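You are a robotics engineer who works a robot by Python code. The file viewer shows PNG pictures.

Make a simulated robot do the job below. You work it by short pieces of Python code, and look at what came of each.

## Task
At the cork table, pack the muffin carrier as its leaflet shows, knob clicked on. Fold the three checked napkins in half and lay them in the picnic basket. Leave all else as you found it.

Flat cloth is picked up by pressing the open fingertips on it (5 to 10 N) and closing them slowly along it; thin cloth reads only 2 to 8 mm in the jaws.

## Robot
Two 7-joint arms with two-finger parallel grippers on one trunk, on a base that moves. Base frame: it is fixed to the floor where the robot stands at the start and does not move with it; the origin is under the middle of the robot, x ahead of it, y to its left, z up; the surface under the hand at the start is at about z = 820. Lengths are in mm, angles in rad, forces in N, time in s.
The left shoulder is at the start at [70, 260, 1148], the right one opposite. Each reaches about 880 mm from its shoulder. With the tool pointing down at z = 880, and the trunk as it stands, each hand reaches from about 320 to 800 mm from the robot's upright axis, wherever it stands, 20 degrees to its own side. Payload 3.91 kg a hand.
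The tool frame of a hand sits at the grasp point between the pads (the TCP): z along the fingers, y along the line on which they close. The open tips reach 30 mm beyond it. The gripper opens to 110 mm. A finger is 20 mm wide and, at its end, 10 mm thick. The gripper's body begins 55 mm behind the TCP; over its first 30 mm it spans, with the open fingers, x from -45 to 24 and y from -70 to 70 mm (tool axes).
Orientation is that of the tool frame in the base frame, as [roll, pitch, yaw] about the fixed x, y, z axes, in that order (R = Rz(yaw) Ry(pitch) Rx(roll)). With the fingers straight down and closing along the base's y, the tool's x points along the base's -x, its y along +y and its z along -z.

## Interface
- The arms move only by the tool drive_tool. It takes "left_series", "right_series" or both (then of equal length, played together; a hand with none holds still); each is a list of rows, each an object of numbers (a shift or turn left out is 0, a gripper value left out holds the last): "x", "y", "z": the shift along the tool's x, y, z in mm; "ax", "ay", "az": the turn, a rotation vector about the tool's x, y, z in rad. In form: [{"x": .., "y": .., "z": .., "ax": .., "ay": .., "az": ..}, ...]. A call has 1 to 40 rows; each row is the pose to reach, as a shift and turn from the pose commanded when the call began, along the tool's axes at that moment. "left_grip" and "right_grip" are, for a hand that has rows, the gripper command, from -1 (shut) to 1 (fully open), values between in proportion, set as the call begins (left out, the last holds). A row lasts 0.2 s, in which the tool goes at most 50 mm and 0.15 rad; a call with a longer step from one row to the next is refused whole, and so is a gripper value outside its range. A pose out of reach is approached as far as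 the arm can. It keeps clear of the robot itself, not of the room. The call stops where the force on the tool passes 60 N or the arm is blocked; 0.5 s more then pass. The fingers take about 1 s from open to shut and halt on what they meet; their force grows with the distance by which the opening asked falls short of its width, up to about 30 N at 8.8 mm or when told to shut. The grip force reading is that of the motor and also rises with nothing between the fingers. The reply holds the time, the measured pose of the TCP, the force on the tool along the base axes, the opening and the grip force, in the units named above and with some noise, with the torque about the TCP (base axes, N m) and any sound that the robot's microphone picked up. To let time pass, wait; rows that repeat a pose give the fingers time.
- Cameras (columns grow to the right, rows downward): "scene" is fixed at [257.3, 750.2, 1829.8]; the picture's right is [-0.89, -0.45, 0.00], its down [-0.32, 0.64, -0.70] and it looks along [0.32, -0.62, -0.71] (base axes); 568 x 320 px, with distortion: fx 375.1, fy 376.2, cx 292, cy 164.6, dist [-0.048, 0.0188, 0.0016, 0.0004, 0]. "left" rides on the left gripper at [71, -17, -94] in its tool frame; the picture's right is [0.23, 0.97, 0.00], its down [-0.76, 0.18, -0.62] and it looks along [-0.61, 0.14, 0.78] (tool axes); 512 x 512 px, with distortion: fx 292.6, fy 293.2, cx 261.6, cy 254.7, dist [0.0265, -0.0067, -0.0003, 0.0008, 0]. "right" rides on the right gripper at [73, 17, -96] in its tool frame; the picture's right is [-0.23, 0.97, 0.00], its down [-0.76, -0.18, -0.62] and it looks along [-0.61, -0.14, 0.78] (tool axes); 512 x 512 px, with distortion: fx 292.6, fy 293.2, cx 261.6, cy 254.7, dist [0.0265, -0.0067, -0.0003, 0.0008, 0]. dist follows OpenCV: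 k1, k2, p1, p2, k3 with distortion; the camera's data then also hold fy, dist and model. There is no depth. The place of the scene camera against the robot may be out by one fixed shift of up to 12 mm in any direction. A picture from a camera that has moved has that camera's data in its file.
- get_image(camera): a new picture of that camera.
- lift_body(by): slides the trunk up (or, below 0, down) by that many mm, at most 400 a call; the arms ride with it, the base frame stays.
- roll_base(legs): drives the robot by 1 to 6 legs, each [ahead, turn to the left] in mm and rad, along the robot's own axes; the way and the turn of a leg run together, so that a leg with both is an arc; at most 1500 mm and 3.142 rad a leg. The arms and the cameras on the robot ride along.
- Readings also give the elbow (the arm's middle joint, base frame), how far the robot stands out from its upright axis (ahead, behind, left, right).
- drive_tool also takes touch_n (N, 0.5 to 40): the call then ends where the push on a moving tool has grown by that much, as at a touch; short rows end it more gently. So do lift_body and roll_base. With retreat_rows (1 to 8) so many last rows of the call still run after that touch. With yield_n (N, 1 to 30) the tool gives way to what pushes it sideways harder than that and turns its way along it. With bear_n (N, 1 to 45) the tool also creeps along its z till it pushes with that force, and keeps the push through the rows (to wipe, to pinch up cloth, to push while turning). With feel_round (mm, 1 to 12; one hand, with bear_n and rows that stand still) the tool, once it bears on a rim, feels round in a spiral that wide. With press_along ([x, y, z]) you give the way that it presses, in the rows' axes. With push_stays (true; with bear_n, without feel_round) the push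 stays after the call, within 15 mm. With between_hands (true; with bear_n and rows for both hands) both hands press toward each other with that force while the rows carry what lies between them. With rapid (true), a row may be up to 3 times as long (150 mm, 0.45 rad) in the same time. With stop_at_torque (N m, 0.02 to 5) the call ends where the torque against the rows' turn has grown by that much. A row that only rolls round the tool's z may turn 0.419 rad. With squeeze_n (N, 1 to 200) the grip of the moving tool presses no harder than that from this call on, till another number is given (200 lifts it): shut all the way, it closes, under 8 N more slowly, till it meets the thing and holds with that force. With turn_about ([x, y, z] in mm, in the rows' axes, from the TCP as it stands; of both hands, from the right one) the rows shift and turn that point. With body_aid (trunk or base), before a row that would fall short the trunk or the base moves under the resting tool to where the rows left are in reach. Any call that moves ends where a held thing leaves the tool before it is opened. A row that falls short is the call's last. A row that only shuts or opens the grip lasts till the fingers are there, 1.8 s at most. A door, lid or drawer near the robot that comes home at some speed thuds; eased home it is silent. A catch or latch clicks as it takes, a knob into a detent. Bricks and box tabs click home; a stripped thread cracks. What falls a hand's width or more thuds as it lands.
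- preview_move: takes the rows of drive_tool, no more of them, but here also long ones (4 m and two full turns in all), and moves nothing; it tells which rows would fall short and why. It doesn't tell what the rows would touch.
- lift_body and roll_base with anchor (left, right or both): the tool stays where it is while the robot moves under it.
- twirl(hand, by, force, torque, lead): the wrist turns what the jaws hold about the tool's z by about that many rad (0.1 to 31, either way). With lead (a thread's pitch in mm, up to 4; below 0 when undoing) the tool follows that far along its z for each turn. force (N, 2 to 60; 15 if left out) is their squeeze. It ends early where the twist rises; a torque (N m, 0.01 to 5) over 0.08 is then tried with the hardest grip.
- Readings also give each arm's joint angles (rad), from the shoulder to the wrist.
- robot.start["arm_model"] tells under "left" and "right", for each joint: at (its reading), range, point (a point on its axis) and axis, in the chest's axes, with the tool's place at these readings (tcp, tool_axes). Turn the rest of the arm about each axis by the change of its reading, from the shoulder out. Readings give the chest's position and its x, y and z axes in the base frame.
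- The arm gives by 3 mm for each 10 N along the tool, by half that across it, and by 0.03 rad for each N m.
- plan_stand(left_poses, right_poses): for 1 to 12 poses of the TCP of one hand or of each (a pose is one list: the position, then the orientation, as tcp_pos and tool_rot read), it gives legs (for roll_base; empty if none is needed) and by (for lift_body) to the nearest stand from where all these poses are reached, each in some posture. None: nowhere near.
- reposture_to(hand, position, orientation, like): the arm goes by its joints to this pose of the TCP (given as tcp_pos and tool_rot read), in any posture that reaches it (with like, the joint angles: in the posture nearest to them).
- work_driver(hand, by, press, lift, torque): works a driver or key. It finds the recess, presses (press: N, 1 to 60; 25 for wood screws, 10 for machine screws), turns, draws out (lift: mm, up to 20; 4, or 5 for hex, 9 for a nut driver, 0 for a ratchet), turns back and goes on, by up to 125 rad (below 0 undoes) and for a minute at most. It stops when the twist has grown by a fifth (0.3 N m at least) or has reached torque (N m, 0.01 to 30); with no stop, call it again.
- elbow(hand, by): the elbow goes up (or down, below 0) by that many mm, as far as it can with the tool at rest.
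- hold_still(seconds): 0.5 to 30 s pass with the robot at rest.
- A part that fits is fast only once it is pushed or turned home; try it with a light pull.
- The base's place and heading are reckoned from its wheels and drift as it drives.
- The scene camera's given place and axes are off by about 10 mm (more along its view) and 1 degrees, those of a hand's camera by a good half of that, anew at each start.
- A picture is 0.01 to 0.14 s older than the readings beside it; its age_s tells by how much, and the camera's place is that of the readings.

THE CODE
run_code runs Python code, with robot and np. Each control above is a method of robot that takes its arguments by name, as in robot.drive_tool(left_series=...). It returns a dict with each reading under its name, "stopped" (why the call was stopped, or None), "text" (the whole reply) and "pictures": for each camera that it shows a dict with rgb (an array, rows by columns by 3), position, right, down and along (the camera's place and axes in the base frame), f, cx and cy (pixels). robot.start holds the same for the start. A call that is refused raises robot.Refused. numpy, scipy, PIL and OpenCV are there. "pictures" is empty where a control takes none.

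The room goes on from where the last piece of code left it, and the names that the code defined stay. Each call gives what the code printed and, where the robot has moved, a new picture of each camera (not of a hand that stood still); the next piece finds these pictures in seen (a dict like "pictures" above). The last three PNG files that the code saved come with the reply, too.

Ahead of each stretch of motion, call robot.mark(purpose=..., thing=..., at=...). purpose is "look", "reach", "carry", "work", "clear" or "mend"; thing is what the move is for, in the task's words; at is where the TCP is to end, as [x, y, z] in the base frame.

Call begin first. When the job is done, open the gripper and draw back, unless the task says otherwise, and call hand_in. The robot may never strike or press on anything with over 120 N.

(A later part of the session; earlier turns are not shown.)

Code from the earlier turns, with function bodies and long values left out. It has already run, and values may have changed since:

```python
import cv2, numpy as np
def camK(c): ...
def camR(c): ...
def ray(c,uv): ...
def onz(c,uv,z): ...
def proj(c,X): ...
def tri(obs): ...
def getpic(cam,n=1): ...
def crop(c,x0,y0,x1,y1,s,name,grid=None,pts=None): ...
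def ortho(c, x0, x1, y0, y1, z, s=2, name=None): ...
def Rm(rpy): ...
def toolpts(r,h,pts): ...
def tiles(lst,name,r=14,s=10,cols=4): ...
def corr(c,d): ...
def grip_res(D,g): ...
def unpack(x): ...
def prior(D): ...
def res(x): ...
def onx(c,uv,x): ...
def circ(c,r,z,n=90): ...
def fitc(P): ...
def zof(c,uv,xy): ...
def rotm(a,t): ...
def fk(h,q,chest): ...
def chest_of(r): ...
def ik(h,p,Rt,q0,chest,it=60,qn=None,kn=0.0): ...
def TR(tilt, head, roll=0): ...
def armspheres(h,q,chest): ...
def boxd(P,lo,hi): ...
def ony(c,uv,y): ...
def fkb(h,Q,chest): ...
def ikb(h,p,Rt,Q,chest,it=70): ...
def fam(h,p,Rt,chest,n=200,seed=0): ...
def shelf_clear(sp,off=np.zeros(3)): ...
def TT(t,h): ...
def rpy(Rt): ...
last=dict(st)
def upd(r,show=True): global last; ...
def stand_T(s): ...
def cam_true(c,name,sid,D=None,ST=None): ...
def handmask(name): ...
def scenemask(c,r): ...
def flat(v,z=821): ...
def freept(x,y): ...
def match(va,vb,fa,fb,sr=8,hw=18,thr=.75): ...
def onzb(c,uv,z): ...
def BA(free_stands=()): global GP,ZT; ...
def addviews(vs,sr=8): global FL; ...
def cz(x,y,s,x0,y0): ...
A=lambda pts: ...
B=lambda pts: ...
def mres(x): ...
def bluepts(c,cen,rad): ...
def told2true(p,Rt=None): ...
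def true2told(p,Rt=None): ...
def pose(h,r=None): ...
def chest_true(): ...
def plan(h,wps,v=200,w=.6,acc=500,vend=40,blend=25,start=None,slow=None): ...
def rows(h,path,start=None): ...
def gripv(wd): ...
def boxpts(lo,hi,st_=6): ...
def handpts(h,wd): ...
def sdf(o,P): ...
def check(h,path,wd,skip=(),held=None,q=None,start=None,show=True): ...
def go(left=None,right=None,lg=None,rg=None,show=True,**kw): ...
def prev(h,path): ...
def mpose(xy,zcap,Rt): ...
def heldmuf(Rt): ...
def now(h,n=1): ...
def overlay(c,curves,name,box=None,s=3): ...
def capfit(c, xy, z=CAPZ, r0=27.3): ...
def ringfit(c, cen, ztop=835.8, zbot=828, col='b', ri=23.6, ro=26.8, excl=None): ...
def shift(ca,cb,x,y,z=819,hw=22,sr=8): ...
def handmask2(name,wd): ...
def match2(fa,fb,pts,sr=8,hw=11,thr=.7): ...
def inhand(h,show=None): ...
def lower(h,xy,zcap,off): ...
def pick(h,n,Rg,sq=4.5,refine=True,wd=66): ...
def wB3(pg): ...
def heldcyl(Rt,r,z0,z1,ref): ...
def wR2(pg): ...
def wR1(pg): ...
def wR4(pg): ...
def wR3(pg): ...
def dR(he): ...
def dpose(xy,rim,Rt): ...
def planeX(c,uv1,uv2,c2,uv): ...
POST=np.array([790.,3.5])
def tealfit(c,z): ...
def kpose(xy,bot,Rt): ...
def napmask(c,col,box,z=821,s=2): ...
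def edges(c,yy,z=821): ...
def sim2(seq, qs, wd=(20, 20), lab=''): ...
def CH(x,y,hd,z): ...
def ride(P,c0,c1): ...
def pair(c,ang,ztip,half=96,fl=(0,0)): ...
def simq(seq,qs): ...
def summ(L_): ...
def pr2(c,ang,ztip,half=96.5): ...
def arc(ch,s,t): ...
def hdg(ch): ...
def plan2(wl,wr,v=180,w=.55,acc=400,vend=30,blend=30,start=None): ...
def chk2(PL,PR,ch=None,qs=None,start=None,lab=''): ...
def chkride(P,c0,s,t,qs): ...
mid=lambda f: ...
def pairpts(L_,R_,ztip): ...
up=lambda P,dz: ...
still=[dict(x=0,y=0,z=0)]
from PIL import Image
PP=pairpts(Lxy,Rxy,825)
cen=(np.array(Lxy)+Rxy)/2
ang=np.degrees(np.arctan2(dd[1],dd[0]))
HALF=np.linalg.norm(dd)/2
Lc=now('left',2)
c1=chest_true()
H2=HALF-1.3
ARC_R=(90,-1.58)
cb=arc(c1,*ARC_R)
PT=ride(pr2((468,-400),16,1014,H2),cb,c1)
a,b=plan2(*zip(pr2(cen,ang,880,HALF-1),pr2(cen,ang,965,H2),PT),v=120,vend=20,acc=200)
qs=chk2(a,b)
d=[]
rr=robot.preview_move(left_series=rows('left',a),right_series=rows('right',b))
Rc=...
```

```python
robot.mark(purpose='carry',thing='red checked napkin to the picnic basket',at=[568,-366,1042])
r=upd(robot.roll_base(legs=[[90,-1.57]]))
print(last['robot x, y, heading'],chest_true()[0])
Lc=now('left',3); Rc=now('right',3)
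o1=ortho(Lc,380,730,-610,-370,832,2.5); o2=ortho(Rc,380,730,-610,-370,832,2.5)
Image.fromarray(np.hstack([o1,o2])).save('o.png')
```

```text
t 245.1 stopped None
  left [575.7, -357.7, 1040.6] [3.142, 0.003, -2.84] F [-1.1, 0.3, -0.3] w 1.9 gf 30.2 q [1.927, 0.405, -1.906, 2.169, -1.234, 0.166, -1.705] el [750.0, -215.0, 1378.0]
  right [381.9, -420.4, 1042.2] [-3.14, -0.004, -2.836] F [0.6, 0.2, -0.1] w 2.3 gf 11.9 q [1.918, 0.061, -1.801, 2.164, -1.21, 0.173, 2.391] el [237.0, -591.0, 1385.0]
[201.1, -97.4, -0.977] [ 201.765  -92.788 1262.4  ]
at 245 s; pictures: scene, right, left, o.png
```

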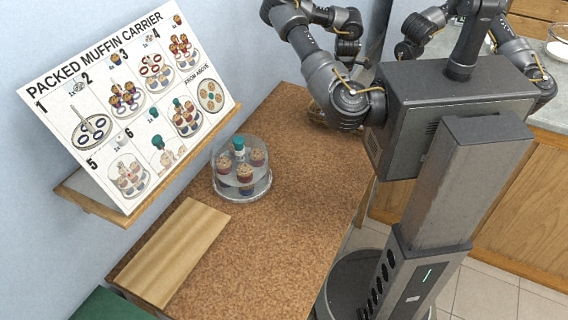

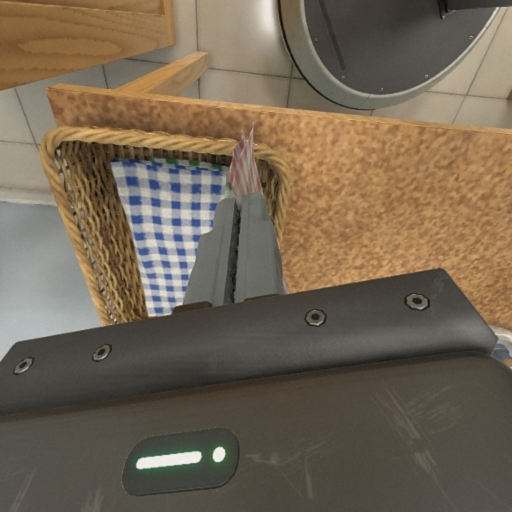

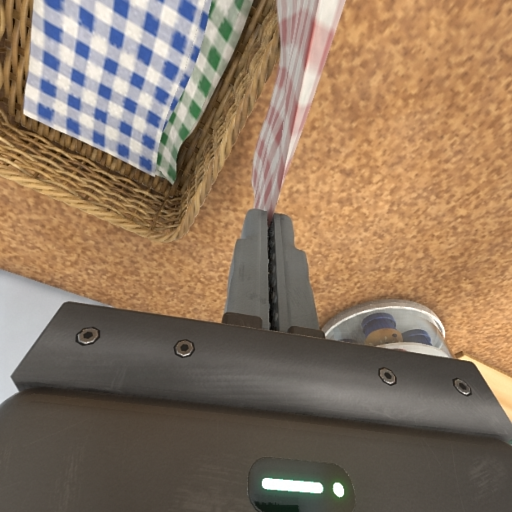

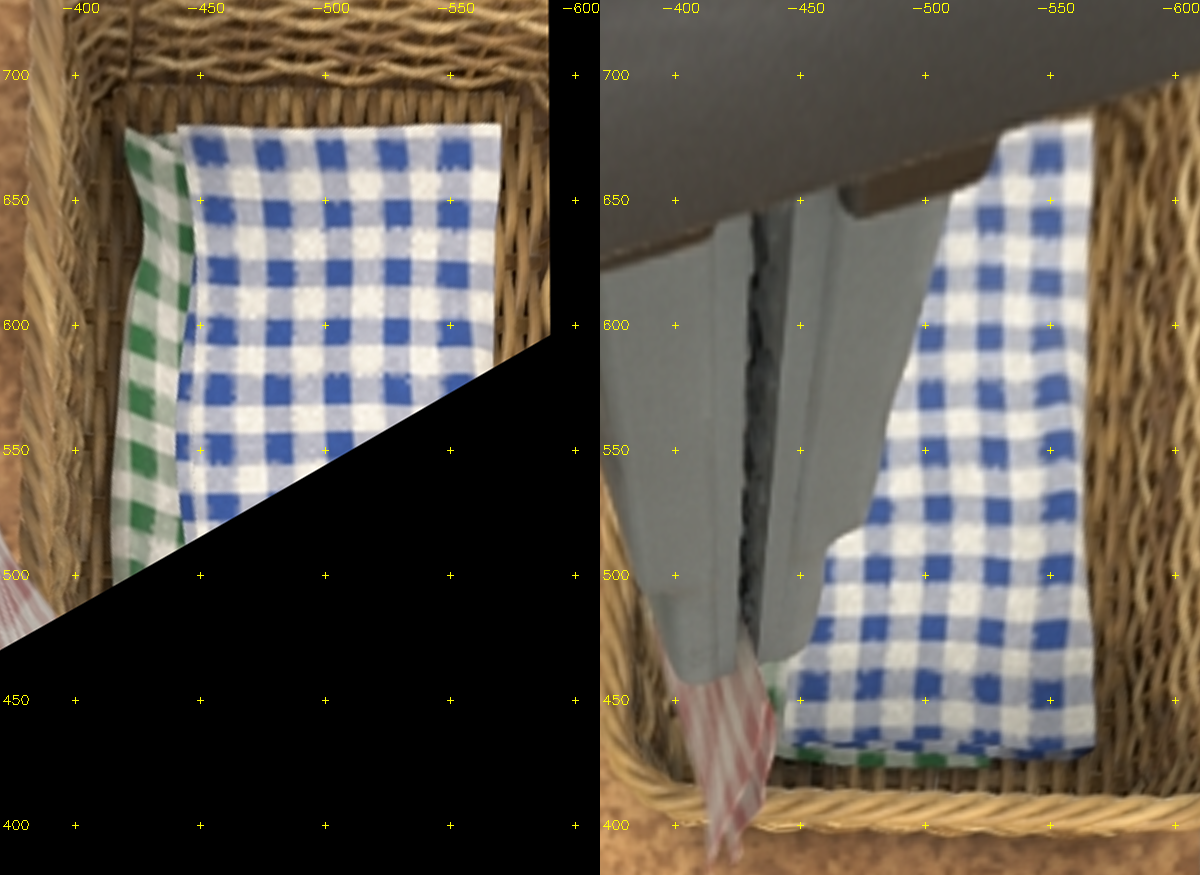

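```python
robot.mark(purpose='carry',thing='red checked napkin into the picnic basket',at=[655,-553,874])
X=553.5
P1=pr2((X,-406),0,1006,H2); P2=pr2((X,-411),0,978,H2)
a1,b1=plan2(*zip(pr2((535,-404),4,1014,H2),P1,P2),v=140,vend=30,acc=260,blend=20)
a2,b2=plan2(*zip(pr2((X,-436),0,956,H2),pr2((X,-485),0,923,H2),pr2((X,-553),0,844,H2)),v=110,vend=20,acc=300,blend=15,start=P2)
chk2(a1+a2,b1+b2)
r=go(left=a1+a2,right=b1+b2)
Lc=now('left',3); Rc=now('right',3)
o1=ortho(Lc,380,730,-610,-370,836,2.5); o2=ortho(Rc,380,730,-610,-370,836,2.5)
Image.fromarray(np.hstack([o1,o2])).save('o.png')
crop(Rc,180,60,512,320,3,'r.png',50)
```

```text
18 rows err [0. 0.] margin [0.23 0.24] mutual 50 env 131 qL [ 1.55 -0.01 -2.21  0.91 -1.03  0.36 -2.72] qR [ 1.6   0.03 -2.12  1.46 -1.03  0.09  2.05]
t 250.0 stopped None
  left [656.7, -553.0, 873.7] [-3.14, 0.0, -3.14] F [-0.9, 0.4, 0.3] w 1.9 gf 30.3 q [1.552, 0.0, -2.185, 0.909, -1.051, 0.344, -2.735] el [649.0, -330.0, 1235.0]
  right [453.1, -554.5, 873.4] [3.14, 0.0, -3.138] F [0.1, -0.2, 0.6] w 2.3 gf 12.6 q [1.606, 0.031, -2.119, 1.466, -1.028, 0.091, 2.049] el [254.0, -603.0, 1257.0]
   ["left joints allow a turn about the tool's z of: [0.524, -6.109]", "right joints allow a turn about the tool's z of: [1.047, -5.236]"]
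at 250 s; pictures: scene, right, left, o.png, r.png
```

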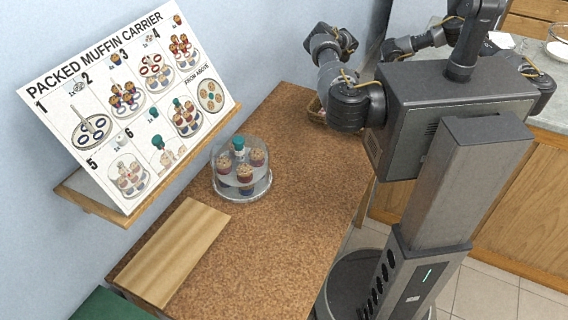

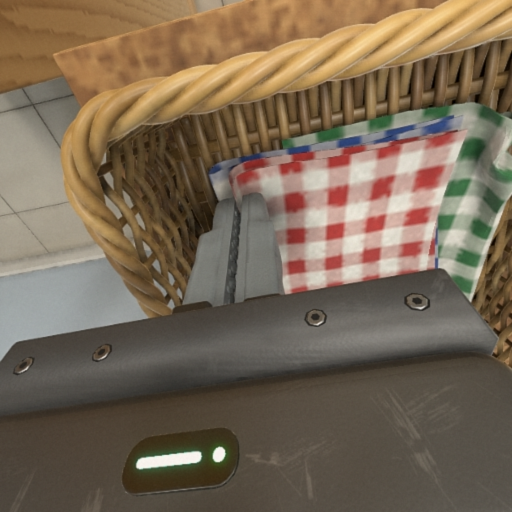

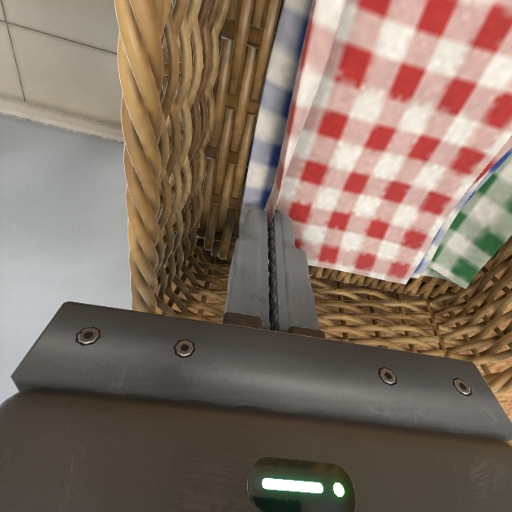

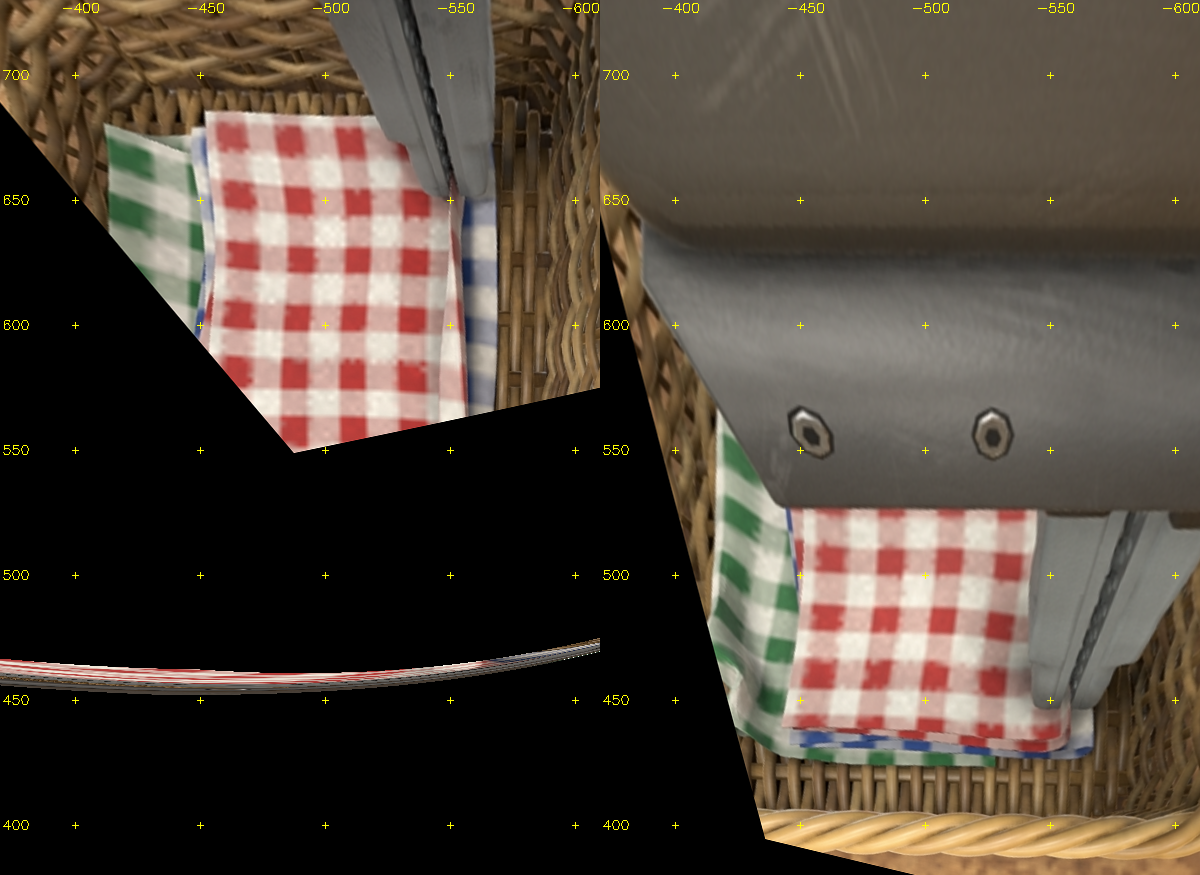

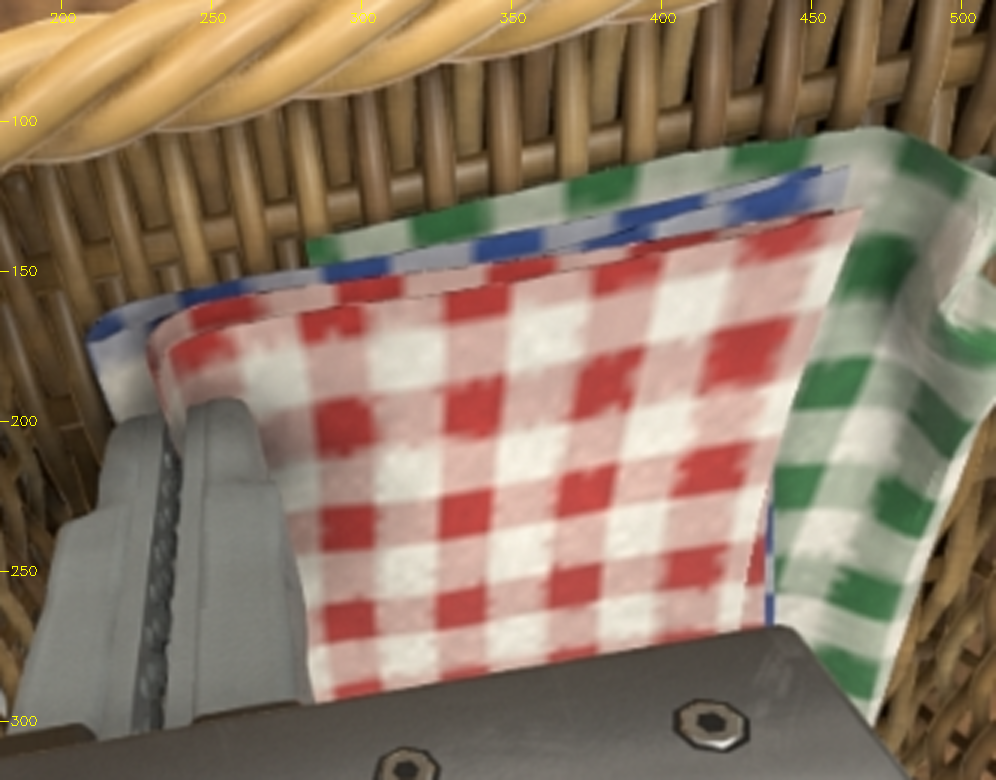

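```python
P0=pr2((X-10,-520),0,945,H2)
robot.mark(purpose='clear',thing='red checked napkin',at=[float(v) for v in P0[0][0].round()])
P1=pr2((X,-555),0,844,H2)
a0,b0=[P1[0]]*3,[P1[1]]*3
a,b=plan2(*zip(pr2((X,-558),0,868,H2),pr2((X,-554),0,912,H2),P0),v=160,vend=30,acc=250,start=P1)
r=go(left=a0+a,right=b0+b,lg=21,rg=21)
Lc=now('left',3); Rc=now('right',3)
o1=ortho(Lc,380,730,-610,-370,836,2.5); o2=ortho(Rc,380,730,-610,-370,836,2.5)
Image.fromarray(np.hstack([o1,o2])).save('o.png')
```

```text
t 252.5 stopped None
  left [646.6, -519.8, 975.4] [3.14, -0.002, -3.14] F [-0.2, 0.6, 0.3] w 20.9 gf 0.0 q [1.752, 0.148, -2.059, 1.286, -1.175, 0.302, -2.588] el [692.0, -297.0, 1316.0]
  right [443.1, -519.0, 975.3] [3.142, 0.0, -3.138] F [0.1, -0.2, 0.0] w 21.3 gf 0.0 q [1.787, 0.068, -1.984, 1.716, -1.147, 0.157, 2.236] el [241.0, -605.0, 1331.0]
   ["left joints allow a turn about the tool's z of: [0.698, -5.585]", "right joints allow a turn about the tool's z of: [0.698, -5.411]"]
at 252 s; pictures: scene, right, left, o.png
```

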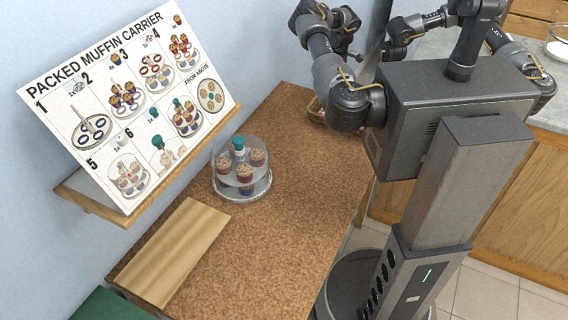

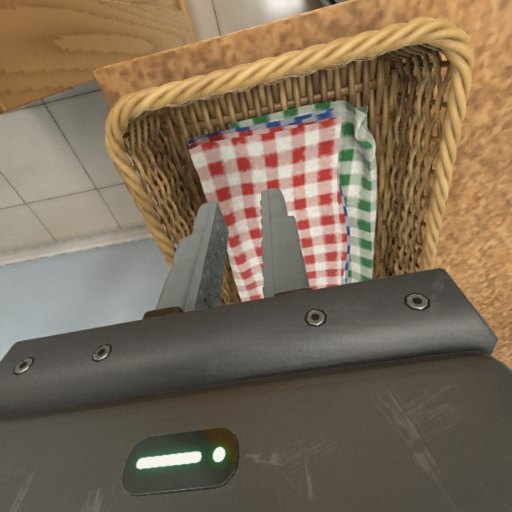

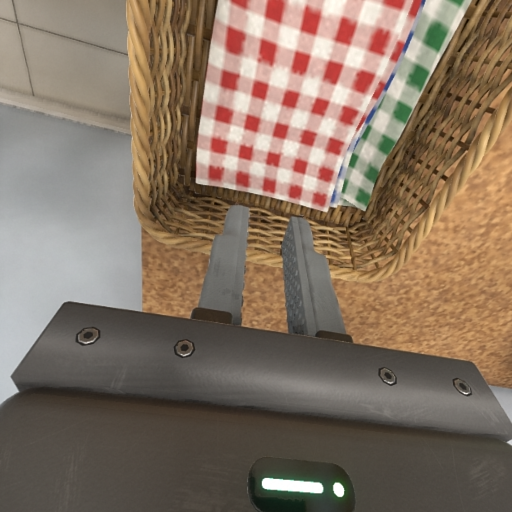

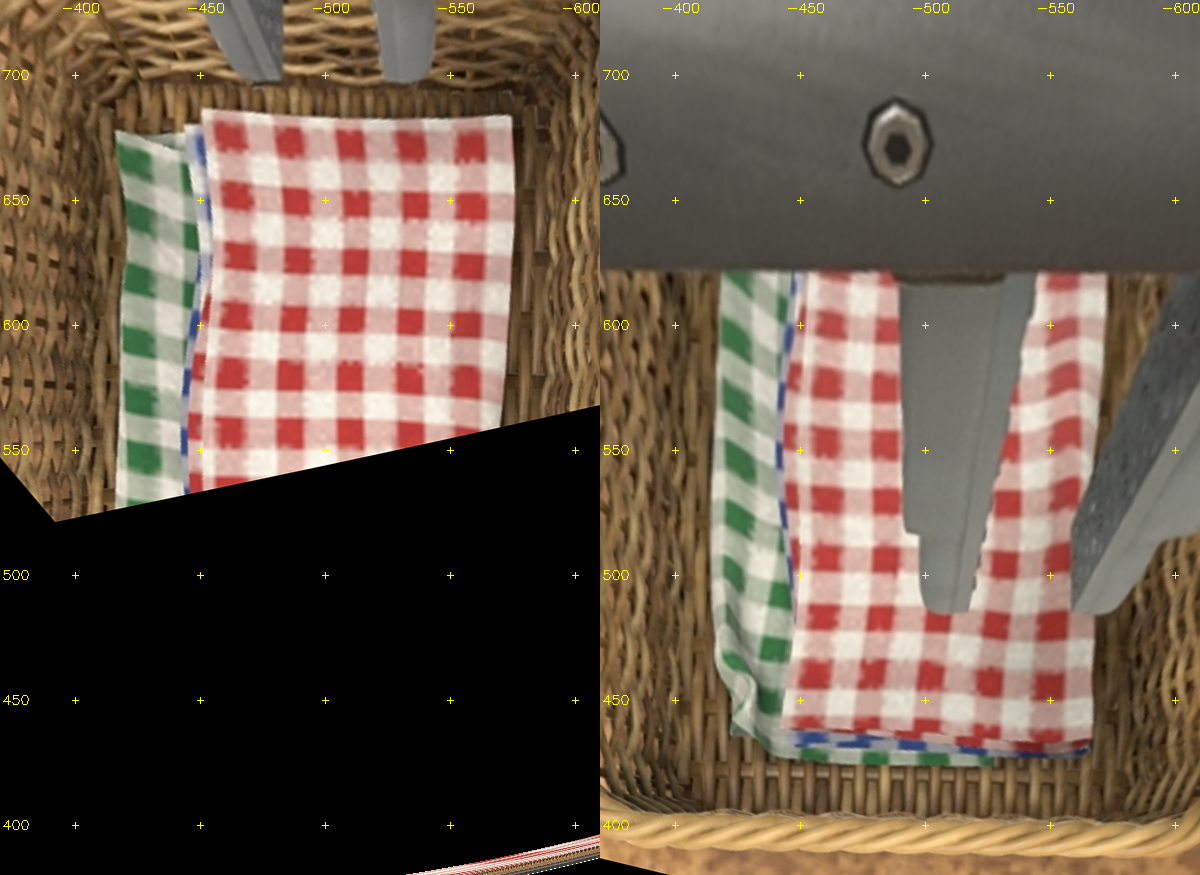

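```python
P0=pr2((480,-440),12,990,105)
robot.mark(purpose='clear',thing='picnic basket',at=[float(v) for v in P0[0][0].round()])
a,b=plan2(*zip(P0),v=150,vend=25,acc=300); chk2(a,b)
r=go(left=a,right=b,lg=110,rg=110)
Lc=now('left',3); Rc=now('right',3); S_=getpic('scene',6)
crop(S_,150,90,330,240,6,'s.png',20)
o1=ortho(Lc,370,740,-620,-360,836,2.3); o2=ortho(Rc,370,740,-620,-360,836,2.3)
Image.fromarray(np.hstack([o1,o2])).save('o.png')
S0=robot.start['pictures']['scene']['rgb']
Image.fromarray(np.vstack([cv2.resize(S0,None,fx=2,fy=2,interpolation=cv2.INTER_CUBIC),cv2.resize(S_['rgb'],None,fx=2,fy=2,interpolation=cv2.INTER_CUBIC)])).save('c.png')
```

```text
7 rows err [0. 0.] margin [0.19 0.3 ] mutual 52 env 158 qL [ 1.83  0.32 -1.89  1.9  -1.27  0.16 -1.97] qR [ 1.89  0.13 -1.9   2.11 -1.17  0.13  2.34]
t 254.4 stopped None
  left [583.4, -418.2, 1020.4] [3.142, 0.003, -2.93] F [0.0, 0.4, -0.2] w 109.4 gf 0.0 q [1.881, 0.305, -1.96, 1.911, -1.201, 0.183, -1.951] el [729.0, -248.0, 1364.0]
  right [378.4, -461.4, 1020.4] [-3.14, -0.002, -2.934] F [0.2, -0.1, 0.1] w 109.8 gf 0.1 q [1.885, 0.134, -1.883, 2.108, -1.187, 0.134, 2.346] el [215.0, -610.0, 1370.0]
   ["left joints allow a turn about the tool's z of: [1.047, -4.887]", "right joints allow a turn about the tool's z of: [0.698, -5.411]"]
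at 254 s; pictures: scene, right, left, s.png, o.png, c.png
```

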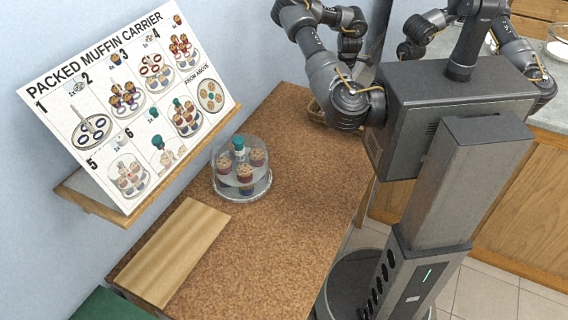

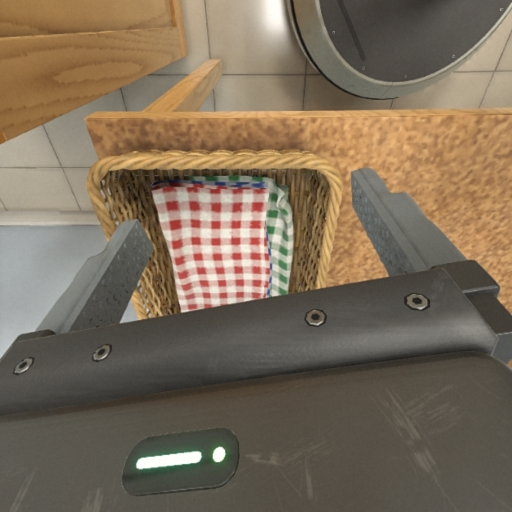

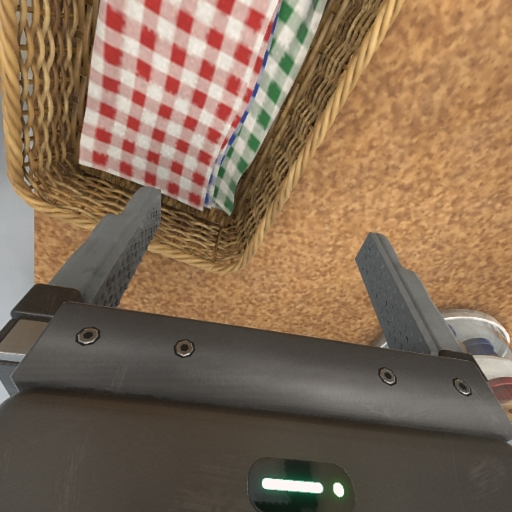

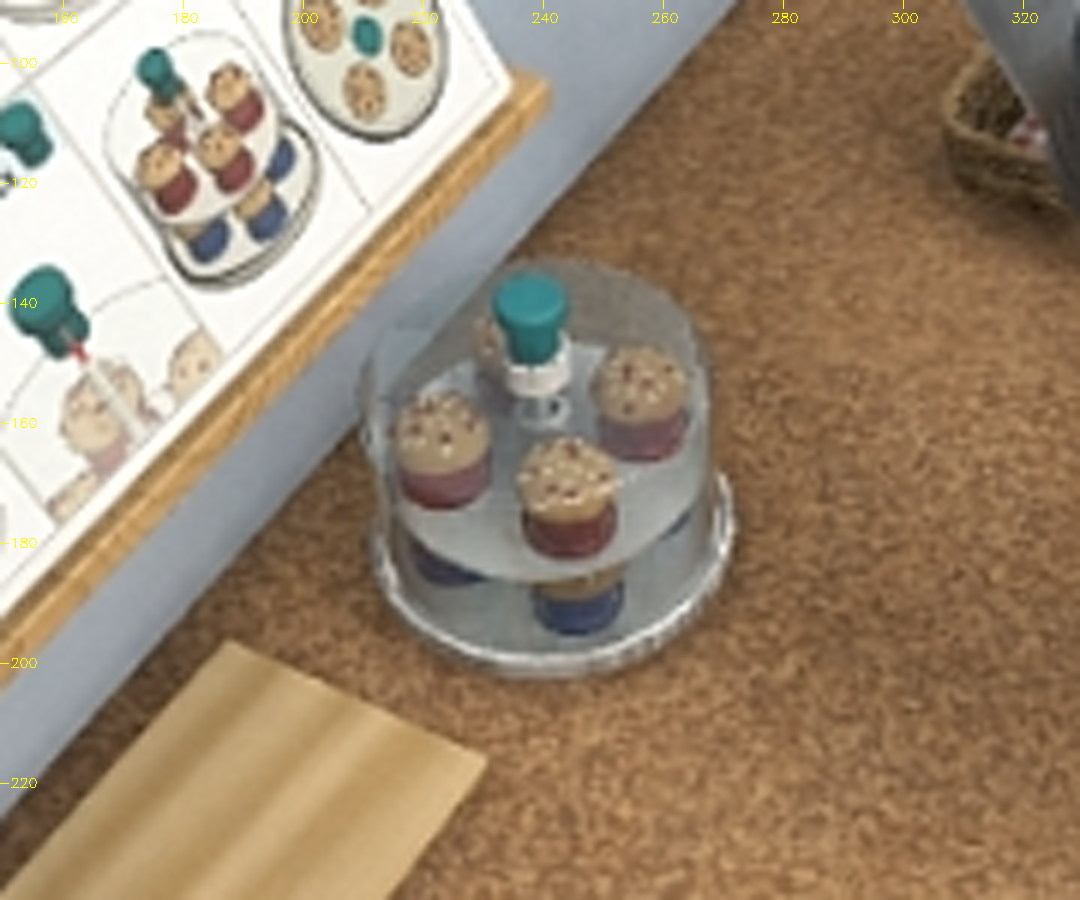

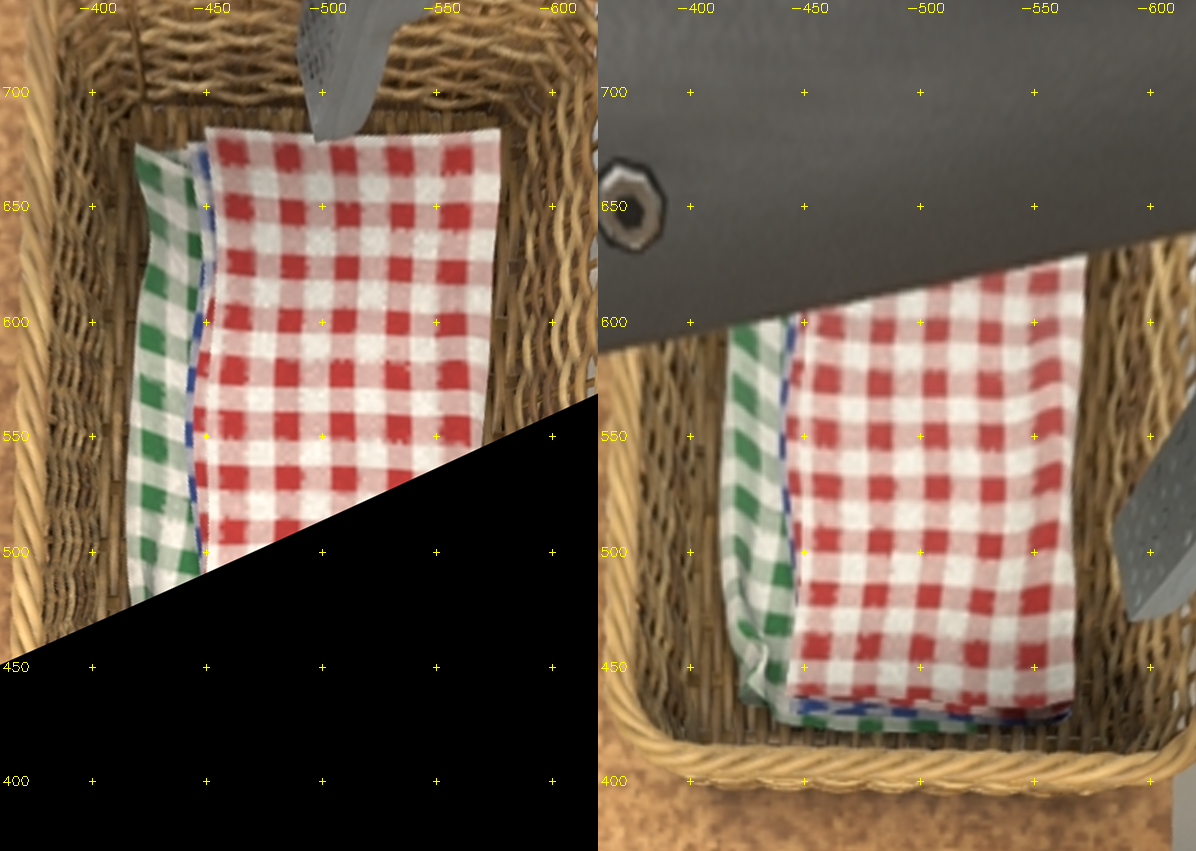

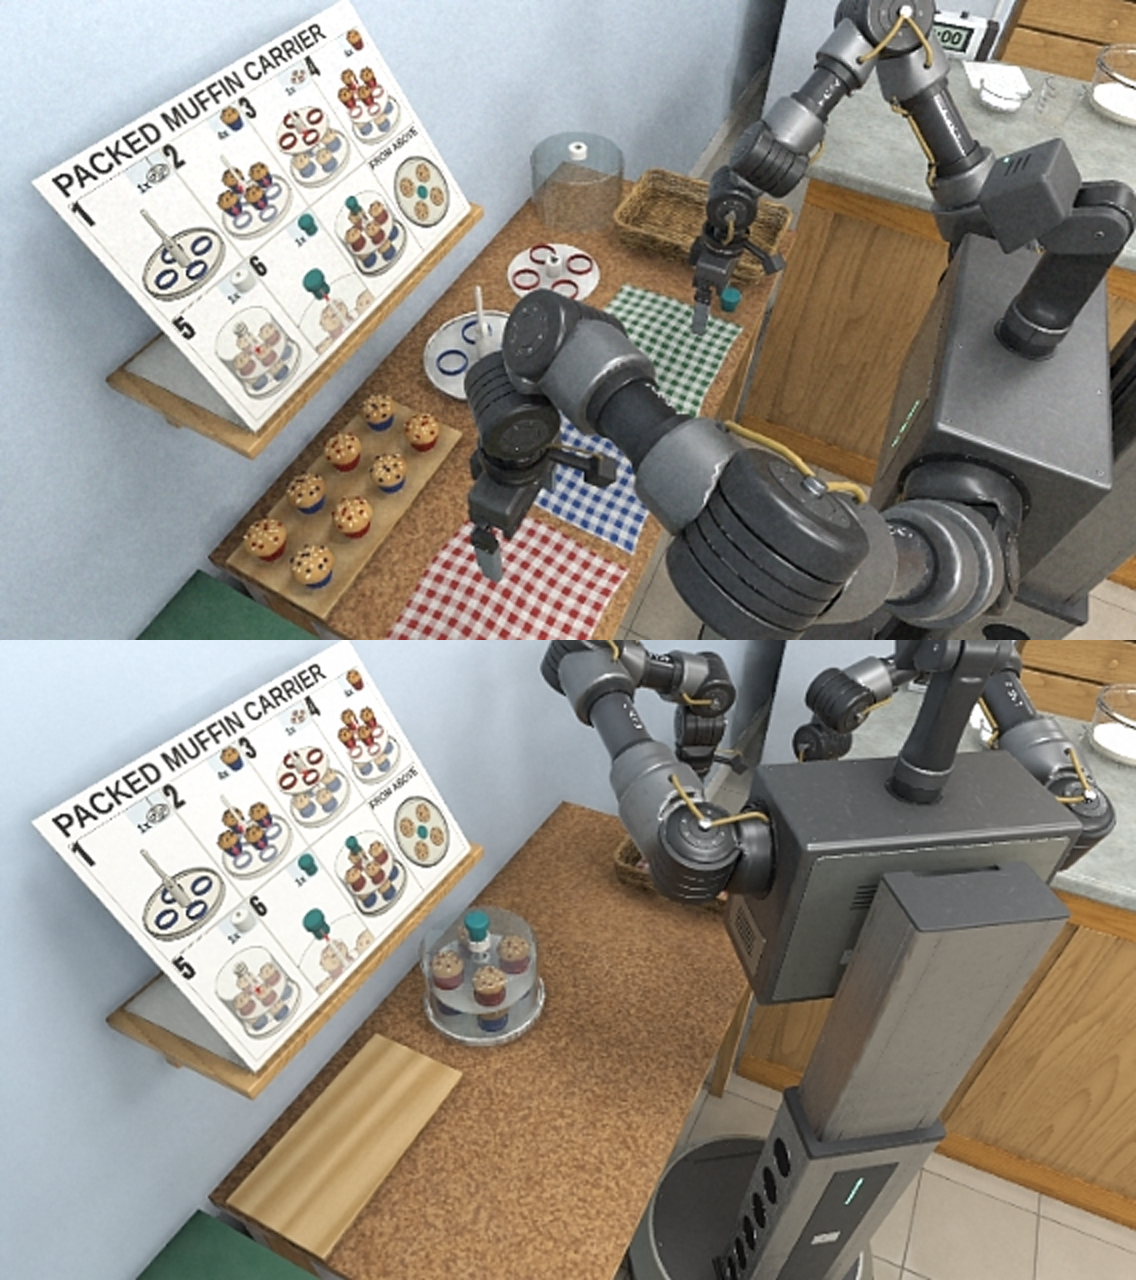

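Request:
hand_in()

```text
Handed in.
```

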